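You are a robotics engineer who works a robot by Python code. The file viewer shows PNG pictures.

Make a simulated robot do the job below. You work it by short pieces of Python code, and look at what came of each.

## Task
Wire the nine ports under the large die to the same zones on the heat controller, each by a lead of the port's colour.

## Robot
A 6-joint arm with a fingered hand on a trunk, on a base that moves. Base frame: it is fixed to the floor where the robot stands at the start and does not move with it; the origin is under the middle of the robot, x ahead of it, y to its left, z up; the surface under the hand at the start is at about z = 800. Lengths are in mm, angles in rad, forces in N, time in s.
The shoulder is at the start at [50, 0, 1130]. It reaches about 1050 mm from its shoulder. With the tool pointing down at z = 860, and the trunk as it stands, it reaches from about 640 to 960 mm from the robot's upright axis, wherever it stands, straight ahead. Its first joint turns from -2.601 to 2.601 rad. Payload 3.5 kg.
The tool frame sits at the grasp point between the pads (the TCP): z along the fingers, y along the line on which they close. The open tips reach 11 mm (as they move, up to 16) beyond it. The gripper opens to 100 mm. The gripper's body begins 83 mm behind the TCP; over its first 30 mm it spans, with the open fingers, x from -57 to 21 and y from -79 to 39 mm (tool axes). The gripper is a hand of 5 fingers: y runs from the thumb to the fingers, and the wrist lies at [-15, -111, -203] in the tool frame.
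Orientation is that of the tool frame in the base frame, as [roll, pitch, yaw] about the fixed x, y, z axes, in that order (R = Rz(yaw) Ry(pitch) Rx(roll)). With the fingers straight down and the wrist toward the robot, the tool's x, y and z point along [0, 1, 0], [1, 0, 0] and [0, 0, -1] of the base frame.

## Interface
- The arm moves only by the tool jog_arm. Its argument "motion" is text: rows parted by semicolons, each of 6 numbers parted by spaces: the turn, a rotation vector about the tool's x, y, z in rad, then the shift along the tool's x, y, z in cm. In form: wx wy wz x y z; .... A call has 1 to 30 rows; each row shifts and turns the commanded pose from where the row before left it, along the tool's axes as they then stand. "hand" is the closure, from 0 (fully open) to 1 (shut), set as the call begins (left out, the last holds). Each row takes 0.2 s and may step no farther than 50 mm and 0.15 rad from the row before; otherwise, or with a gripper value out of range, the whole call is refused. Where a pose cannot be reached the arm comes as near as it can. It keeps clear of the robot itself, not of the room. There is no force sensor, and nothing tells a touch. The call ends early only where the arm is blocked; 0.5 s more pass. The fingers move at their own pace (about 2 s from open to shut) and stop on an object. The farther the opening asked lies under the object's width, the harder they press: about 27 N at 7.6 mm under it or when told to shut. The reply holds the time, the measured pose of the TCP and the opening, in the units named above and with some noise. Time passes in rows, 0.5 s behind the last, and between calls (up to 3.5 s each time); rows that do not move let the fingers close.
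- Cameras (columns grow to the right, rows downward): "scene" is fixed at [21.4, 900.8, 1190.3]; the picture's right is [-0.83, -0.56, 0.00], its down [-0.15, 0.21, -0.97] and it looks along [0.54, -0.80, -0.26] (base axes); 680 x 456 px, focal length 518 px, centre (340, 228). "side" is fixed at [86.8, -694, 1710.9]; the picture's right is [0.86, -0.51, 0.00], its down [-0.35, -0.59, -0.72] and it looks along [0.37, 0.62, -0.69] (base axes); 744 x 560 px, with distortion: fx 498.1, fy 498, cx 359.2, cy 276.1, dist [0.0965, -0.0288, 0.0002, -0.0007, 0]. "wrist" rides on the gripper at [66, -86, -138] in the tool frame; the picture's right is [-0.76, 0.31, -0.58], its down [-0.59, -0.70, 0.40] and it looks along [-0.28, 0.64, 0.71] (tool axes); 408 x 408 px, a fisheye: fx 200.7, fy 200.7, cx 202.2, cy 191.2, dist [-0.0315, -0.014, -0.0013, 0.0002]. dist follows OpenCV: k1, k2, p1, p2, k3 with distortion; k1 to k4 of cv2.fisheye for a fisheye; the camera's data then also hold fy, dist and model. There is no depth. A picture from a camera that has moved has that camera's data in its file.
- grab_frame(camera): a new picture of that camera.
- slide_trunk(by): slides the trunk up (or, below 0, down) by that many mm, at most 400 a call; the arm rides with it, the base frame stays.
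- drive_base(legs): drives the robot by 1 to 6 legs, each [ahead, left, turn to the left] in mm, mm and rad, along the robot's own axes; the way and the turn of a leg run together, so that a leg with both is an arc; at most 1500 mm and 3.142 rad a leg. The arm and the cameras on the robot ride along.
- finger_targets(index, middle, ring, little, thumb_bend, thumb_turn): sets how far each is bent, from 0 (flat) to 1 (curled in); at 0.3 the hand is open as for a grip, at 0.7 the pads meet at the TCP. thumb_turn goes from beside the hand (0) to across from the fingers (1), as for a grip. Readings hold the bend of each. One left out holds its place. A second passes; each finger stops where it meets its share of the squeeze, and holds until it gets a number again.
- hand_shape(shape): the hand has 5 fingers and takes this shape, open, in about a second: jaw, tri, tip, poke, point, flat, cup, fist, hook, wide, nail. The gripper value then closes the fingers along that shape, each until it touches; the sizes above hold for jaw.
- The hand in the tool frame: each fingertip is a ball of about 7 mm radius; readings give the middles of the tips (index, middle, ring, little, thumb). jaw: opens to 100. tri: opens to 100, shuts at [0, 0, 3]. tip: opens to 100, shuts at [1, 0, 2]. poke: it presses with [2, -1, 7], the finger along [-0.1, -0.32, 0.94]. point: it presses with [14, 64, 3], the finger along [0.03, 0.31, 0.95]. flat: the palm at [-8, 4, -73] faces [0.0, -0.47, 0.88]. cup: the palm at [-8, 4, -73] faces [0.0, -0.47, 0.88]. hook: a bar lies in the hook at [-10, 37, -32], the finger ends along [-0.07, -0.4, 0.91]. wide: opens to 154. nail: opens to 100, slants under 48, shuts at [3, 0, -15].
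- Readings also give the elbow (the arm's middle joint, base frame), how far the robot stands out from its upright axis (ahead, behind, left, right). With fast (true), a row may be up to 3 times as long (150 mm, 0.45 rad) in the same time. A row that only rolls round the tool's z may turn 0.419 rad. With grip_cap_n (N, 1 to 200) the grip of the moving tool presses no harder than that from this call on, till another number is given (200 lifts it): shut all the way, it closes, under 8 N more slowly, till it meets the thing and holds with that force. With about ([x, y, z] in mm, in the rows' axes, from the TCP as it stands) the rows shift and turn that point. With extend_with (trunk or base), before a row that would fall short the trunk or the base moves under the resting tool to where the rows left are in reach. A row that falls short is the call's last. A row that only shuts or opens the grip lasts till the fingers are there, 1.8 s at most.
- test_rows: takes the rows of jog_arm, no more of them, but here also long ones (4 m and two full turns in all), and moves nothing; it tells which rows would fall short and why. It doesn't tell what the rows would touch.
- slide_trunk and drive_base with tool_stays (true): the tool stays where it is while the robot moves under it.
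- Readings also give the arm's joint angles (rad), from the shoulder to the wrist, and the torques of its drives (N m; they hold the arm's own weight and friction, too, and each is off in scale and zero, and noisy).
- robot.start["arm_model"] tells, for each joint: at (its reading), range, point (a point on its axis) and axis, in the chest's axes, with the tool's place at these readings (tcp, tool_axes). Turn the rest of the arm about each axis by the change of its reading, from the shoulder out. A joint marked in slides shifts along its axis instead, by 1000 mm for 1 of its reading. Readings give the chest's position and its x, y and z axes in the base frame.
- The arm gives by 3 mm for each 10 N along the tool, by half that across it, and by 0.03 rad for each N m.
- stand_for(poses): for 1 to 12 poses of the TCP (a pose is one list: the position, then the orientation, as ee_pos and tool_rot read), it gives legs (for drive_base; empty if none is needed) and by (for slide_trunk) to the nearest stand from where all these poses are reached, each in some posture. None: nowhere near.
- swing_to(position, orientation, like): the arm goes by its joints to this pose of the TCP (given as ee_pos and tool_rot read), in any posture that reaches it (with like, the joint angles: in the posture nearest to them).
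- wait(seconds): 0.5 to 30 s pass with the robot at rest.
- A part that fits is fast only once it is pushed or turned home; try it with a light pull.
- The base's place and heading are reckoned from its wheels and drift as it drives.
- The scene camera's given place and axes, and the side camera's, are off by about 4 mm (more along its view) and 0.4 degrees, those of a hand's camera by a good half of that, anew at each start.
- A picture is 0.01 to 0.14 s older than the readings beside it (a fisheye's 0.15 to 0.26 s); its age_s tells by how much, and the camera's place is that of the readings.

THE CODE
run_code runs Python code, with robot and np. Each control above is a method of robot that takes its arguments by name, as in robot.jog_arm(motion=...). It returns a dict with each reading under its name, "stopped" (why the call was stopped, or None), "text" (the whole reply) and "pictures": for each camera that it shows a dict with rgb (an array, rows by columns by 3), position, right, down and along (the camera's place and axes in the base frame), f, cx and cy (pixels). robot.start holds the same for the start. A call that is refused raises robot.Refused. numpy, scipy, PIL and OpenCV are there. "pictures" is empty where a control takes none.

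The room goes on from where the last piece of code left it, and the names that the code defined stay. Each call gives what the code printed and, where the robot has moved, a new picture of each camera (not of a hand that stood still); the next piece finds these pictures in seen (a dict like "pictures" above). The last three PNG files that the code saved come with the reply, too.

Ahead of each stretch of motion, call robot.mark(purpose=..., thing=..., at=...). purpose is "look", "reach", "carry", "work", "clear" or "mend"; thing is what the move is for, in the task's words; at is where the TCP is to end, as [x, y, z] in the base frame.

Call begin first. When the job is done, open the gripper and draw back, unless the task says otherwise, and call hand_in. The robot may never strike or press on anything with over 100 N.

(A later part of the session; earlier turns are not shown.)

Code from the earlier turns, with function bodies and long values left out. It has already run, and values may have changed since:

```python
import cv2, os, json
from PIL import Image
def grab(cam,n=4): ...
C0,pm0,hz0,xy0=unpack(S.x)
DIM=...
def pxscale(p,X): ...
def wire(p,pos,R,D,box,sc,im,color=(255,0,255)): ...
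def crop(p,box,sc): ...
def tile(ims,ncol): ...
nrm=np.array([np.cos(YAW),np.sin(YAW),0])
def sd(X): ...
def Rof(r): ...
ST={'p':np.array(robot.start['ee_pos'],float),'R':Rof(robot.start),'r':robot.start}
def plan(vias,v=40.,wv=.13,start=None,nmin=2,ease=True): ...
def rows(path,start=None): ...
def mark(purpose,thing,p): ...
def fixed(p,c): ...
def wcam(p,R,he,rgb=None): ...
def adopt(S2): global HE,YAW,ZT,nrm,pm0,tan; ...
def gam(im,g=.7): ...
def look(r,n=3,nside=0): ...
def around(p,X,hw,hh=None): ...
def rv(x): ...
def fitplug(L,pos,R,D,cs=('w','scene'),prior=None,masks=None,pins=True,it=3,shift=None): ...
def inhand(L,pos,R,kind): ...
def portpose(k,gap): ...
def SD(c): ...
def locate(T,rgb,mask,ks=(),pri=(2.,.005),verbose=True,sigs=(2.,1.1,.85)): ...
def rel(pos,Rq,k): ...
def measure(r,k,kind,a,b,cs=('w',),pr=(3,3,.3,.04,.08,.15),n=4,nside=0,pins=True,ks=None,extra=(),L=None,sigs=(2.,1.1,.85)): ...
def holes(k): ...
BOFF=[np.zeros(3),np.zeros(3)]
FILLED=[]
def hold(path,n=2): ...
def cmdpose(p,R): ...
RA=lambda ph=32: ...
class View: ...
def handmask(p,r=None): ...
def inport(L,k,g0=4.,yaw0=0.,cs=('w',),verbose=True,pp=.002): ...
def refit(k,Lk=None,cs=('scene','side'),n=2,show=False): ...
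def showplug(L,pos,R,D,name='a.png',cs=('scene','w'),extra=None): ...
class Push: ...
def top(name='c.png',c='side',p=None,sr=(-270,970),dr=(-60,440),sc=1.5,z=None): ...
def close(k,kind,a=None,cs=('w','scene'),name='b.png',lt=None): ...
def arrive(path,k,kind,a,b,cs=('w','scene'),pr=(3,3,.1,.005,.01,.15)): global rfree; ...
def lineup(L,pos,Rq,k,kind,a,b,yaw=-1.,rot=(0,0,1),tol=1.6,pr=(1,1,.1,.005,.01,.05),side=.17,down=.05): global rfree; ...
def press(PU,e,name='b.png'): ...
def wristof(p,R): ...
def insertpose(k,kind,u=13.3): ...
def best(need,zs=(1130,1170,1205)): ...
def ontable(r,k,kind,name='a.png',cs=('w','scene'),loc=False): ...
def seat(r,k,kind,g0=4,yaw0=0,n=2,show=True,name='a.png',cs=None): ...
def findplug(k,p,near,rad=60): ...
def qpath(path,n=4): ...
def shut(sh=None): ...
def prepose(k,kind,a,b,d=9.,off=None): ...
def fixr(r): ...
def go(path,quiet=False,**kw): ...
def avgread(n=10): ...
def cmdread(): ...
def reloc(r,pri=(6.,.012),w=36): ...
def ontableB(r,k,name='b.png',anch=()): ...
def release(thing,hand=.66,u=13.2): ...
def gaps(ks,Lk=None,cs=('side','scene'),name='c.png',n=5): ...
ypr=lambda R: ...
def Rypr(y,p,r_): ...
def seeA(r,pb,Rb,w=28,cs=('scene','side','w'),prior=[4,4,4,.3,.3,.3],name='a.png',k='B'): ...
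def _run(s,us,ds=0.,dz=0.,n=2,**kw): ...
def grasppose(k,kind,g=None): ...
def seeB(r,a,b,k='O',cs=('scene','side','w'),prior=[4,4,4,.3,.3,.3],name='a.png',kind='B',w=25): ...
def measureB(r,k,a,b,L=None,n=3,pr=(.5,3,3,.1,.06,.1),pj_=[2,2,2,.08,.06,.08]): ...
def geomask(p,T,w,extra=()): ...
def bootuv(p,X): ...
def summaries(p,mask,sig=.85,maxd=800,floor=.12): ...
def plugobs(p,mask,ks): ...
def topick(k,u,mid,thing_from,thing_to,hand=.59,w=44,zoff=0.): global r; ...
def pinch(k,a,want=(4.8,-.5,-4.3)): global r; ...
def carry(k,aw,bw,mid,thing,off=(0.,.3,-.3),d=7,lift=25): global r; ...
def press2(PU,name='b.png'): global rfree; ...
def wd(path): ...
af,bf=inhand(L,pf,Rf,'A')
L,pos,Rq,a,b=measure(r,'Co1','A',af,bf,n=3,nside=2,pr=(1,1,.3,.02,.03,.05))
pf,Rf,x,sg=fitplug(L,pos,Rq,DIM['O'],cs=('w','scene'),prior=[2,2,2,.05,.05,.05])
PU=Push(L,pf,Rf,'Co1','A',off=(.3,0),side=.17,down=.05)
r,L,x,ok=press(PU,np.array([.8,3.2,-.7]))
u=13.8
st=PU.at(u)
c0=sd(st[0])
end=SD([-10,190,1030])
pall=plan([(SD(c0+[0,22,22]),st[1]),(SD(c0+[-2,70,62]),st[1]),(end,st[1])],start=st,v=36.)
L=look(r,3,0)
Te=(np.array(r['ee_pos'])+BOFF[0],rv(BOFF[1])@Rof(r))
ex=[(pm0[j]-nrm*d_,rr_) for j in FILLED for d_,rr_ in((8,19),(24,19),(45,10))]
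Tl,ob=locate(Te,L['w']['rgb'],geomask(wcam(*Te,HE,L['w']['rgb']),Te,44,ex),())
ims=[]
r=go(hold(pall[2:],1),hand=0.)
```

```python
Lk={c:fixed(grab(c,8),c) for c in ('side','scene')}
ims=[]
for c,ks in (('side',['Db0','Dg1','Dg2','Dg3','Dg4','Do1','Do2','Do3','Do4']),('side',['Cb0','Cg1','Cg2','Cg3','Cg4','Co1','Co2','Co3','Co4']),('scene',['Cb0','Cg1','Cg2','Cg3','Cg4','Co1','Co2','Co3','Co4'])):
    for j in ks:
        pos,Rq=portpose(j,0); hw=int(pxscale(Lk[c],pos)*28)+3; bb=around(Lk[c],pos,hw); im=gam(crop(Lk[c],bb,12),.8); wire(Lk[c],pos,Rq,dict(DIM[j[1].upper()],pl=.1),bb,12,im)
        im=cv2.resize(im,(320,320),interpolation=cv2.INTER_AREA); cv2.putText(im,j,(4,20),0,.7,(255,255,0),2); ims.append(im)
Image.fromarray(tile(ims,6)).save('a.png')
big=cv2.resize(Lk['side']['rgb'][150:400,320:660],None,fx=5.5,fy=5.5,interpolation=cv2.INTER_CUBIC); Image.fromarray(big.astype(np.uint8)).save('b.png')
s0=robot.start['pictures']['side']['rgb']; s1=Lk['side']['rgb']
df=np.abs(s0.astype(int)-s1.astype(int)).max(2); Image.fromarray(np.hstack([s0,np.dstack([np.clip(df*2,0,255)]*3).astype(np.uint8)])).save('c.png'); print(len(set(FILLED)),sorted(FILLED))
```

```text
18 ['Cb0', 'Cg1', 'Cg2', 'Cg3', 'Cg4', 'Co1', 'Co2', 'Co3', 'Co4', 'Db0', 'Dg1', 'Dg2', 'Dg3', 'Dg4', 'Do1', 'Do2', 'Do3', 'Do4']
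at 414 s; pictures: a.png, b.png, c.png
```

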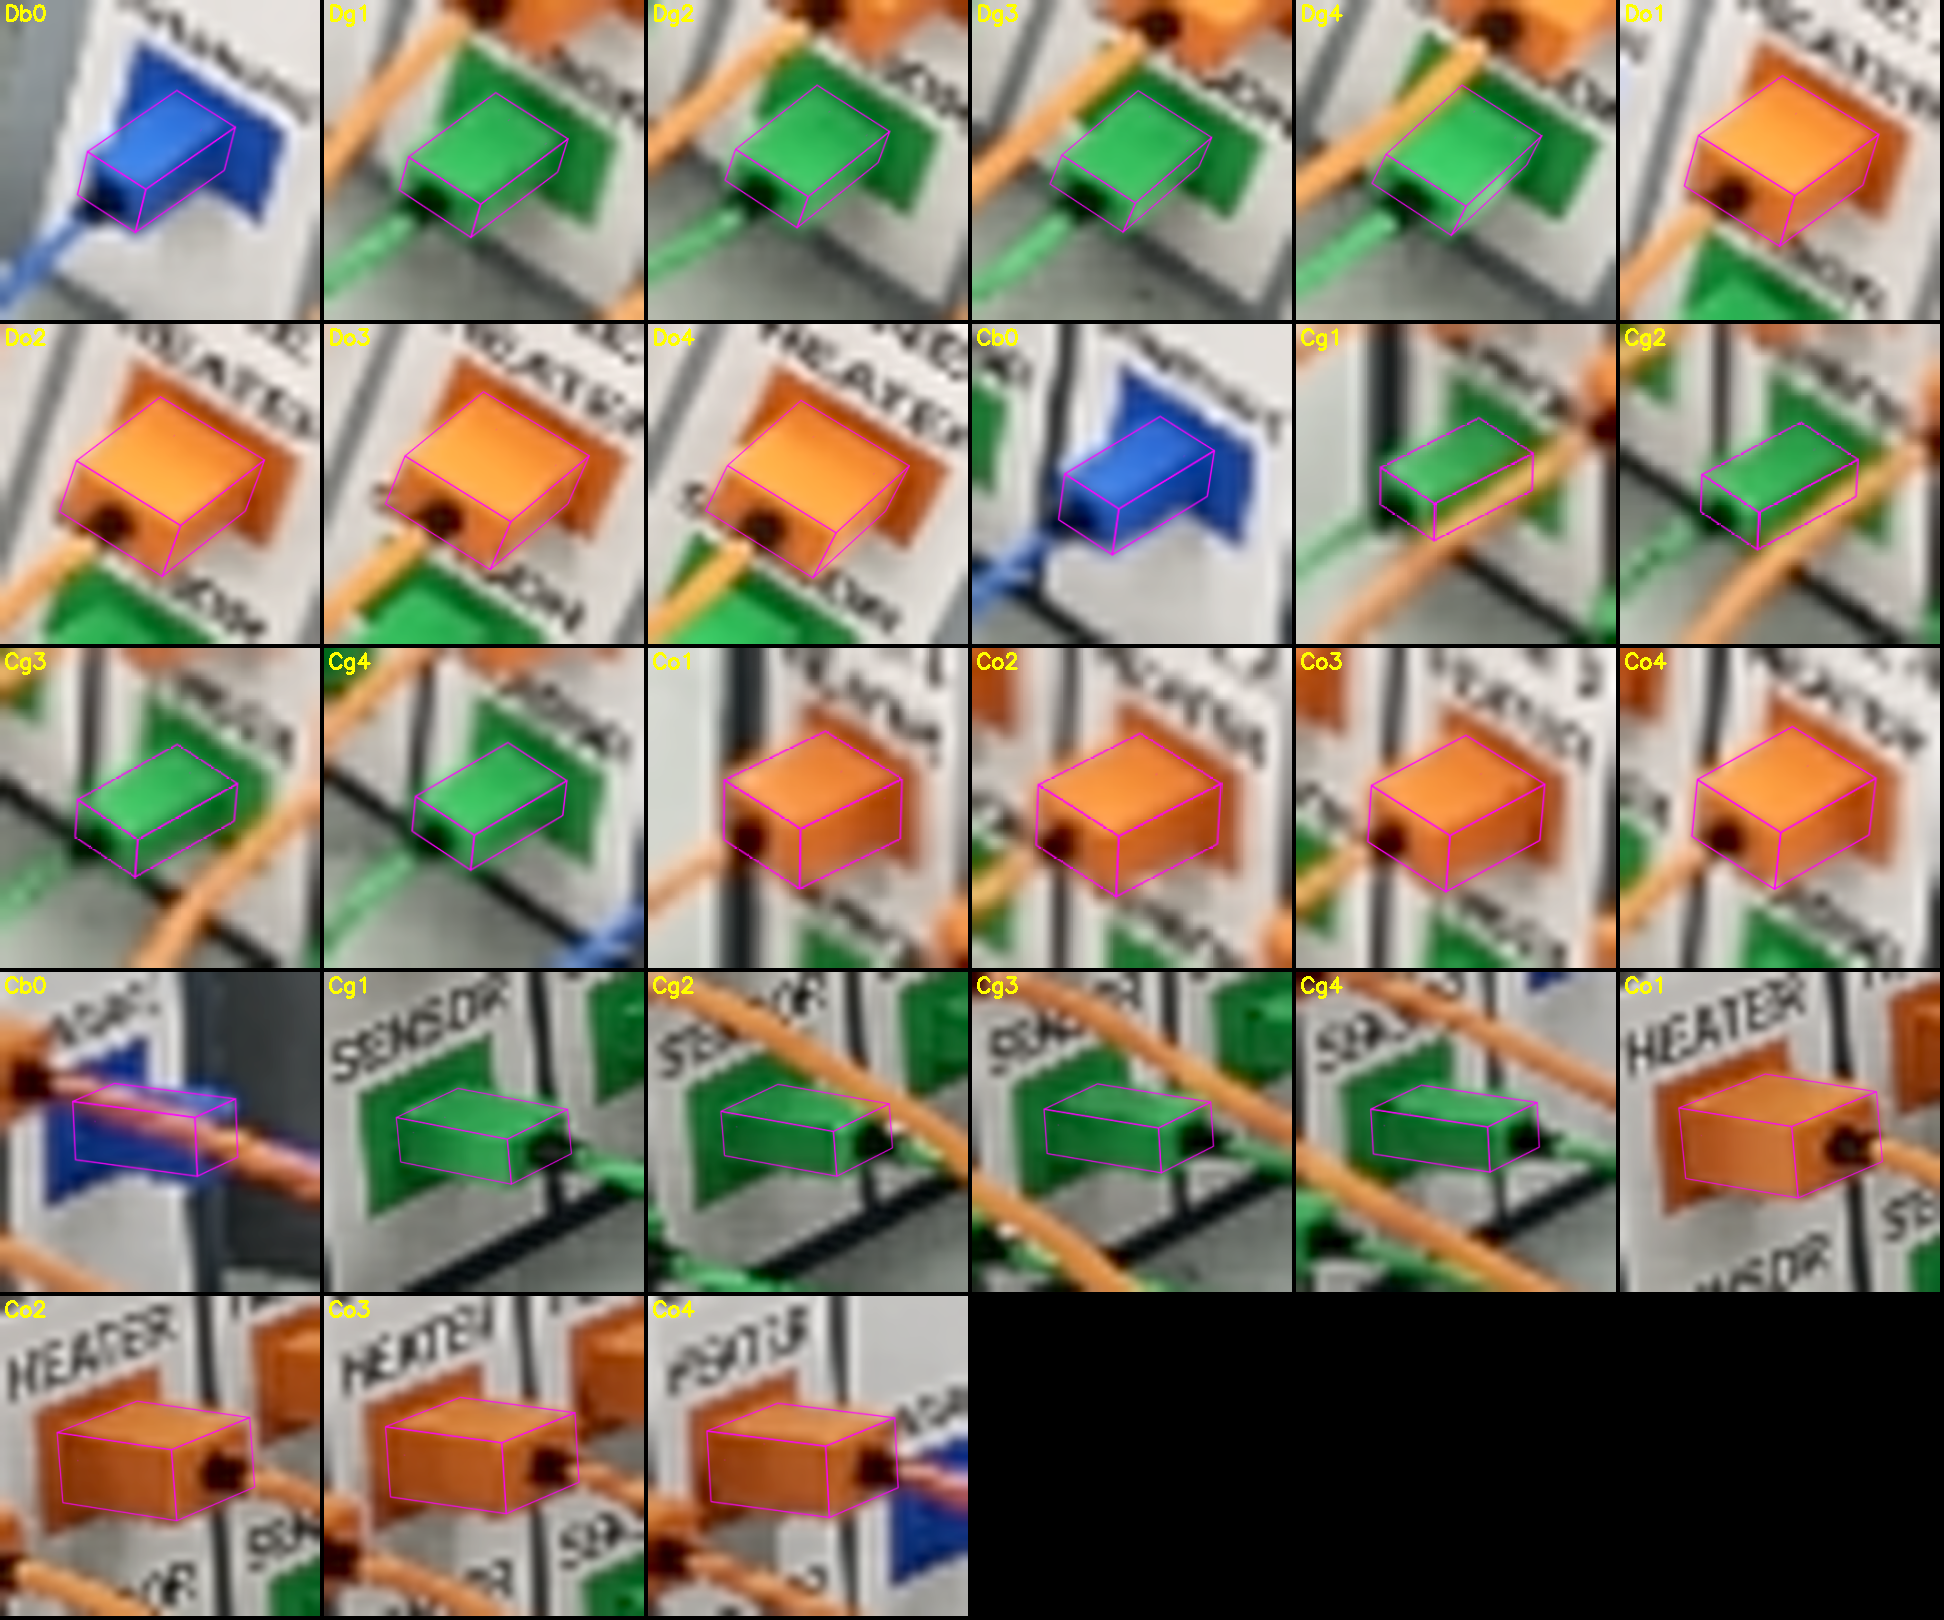

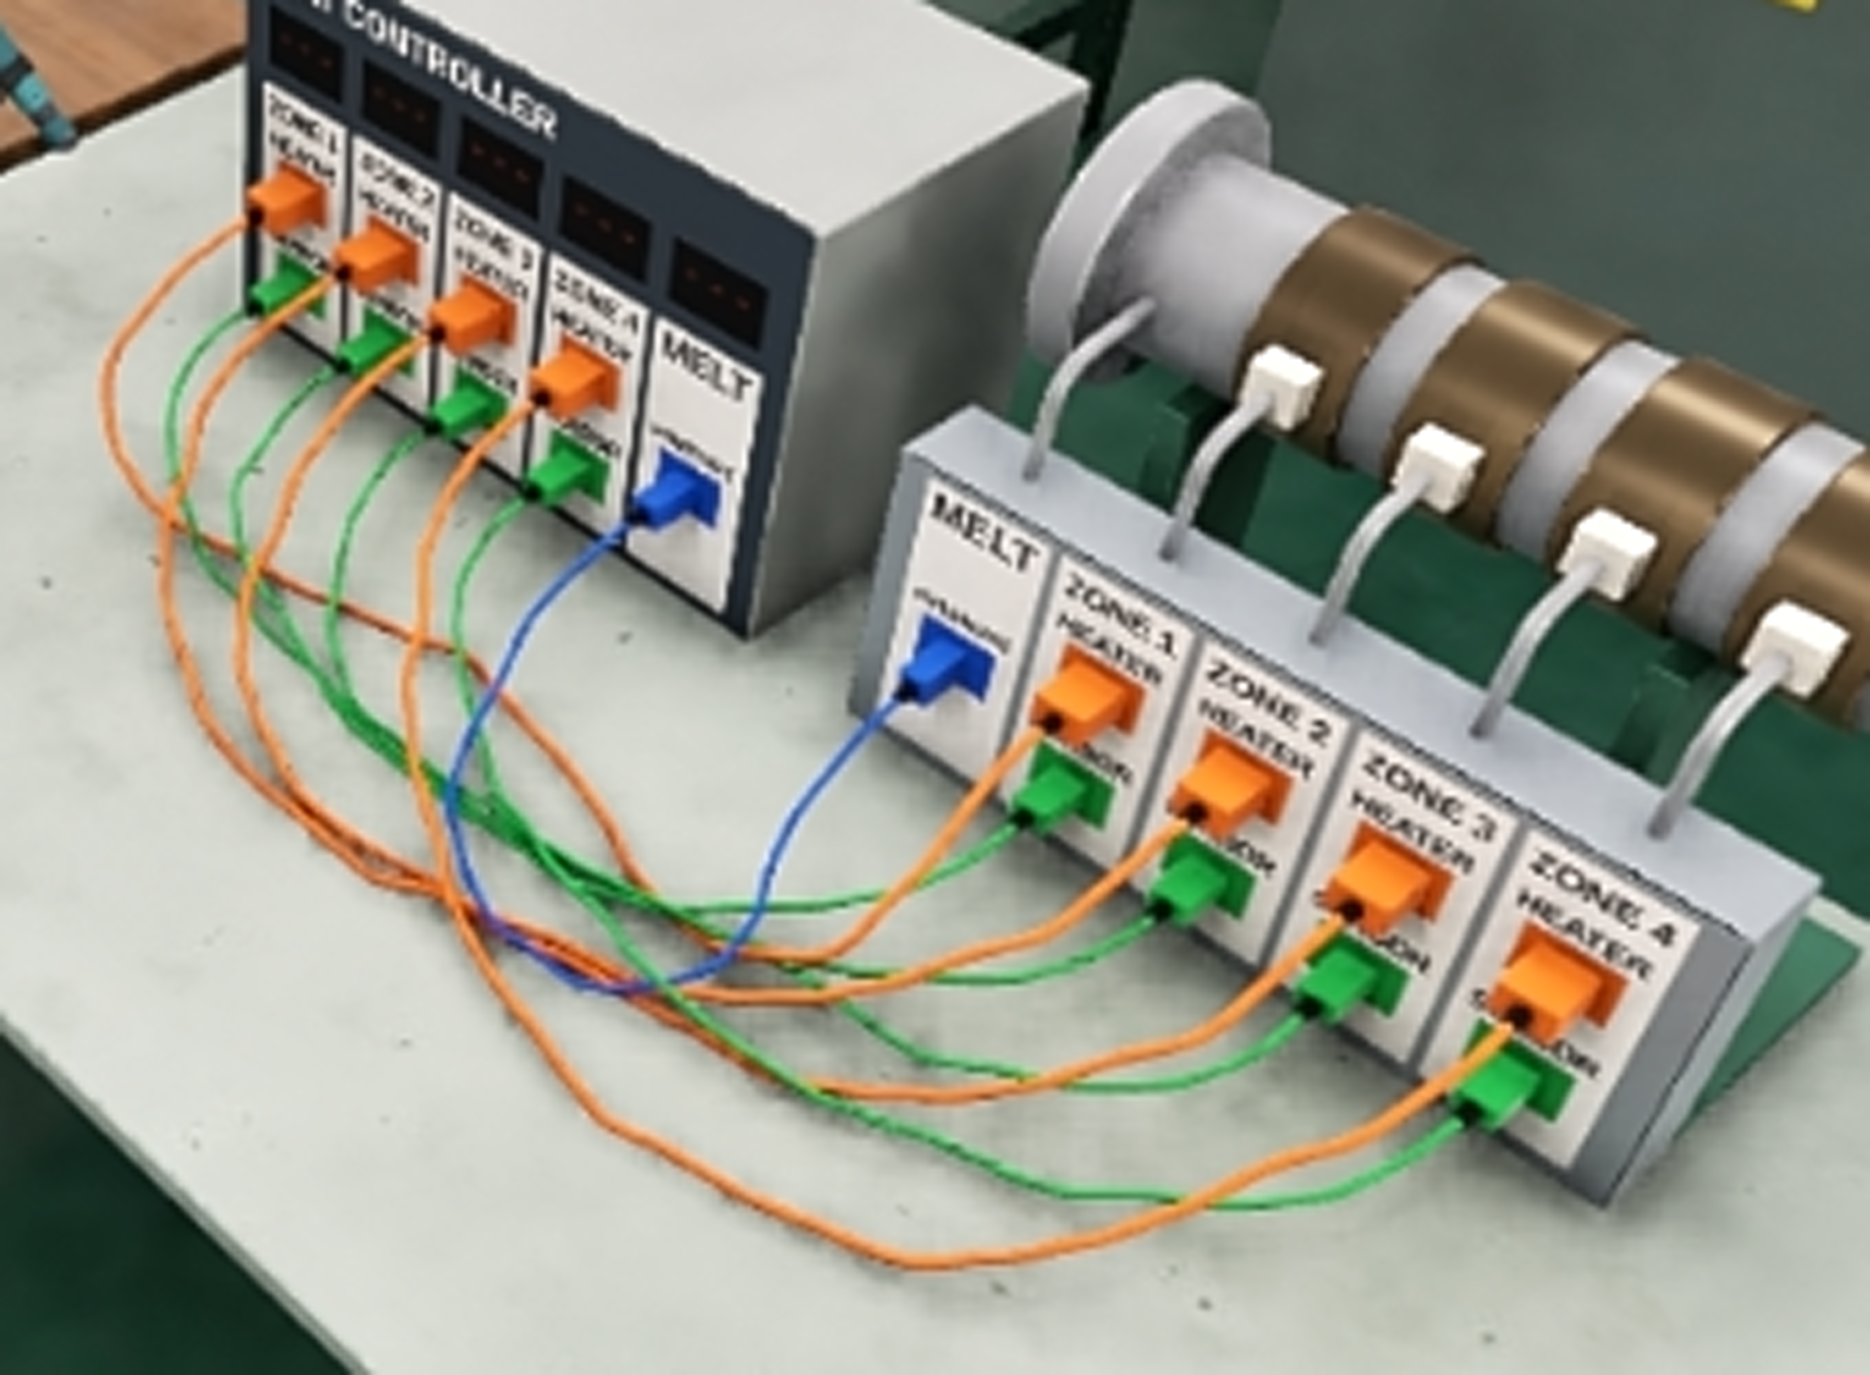

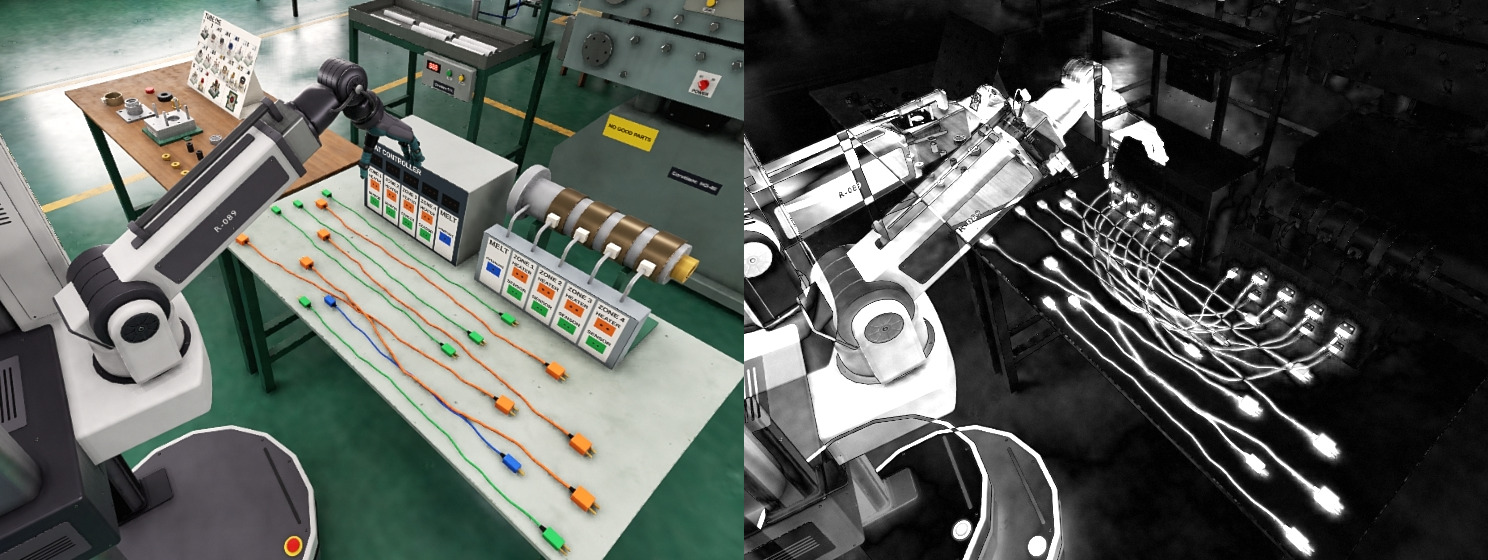

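Request:
hand_in()

```text
Handed in.
```

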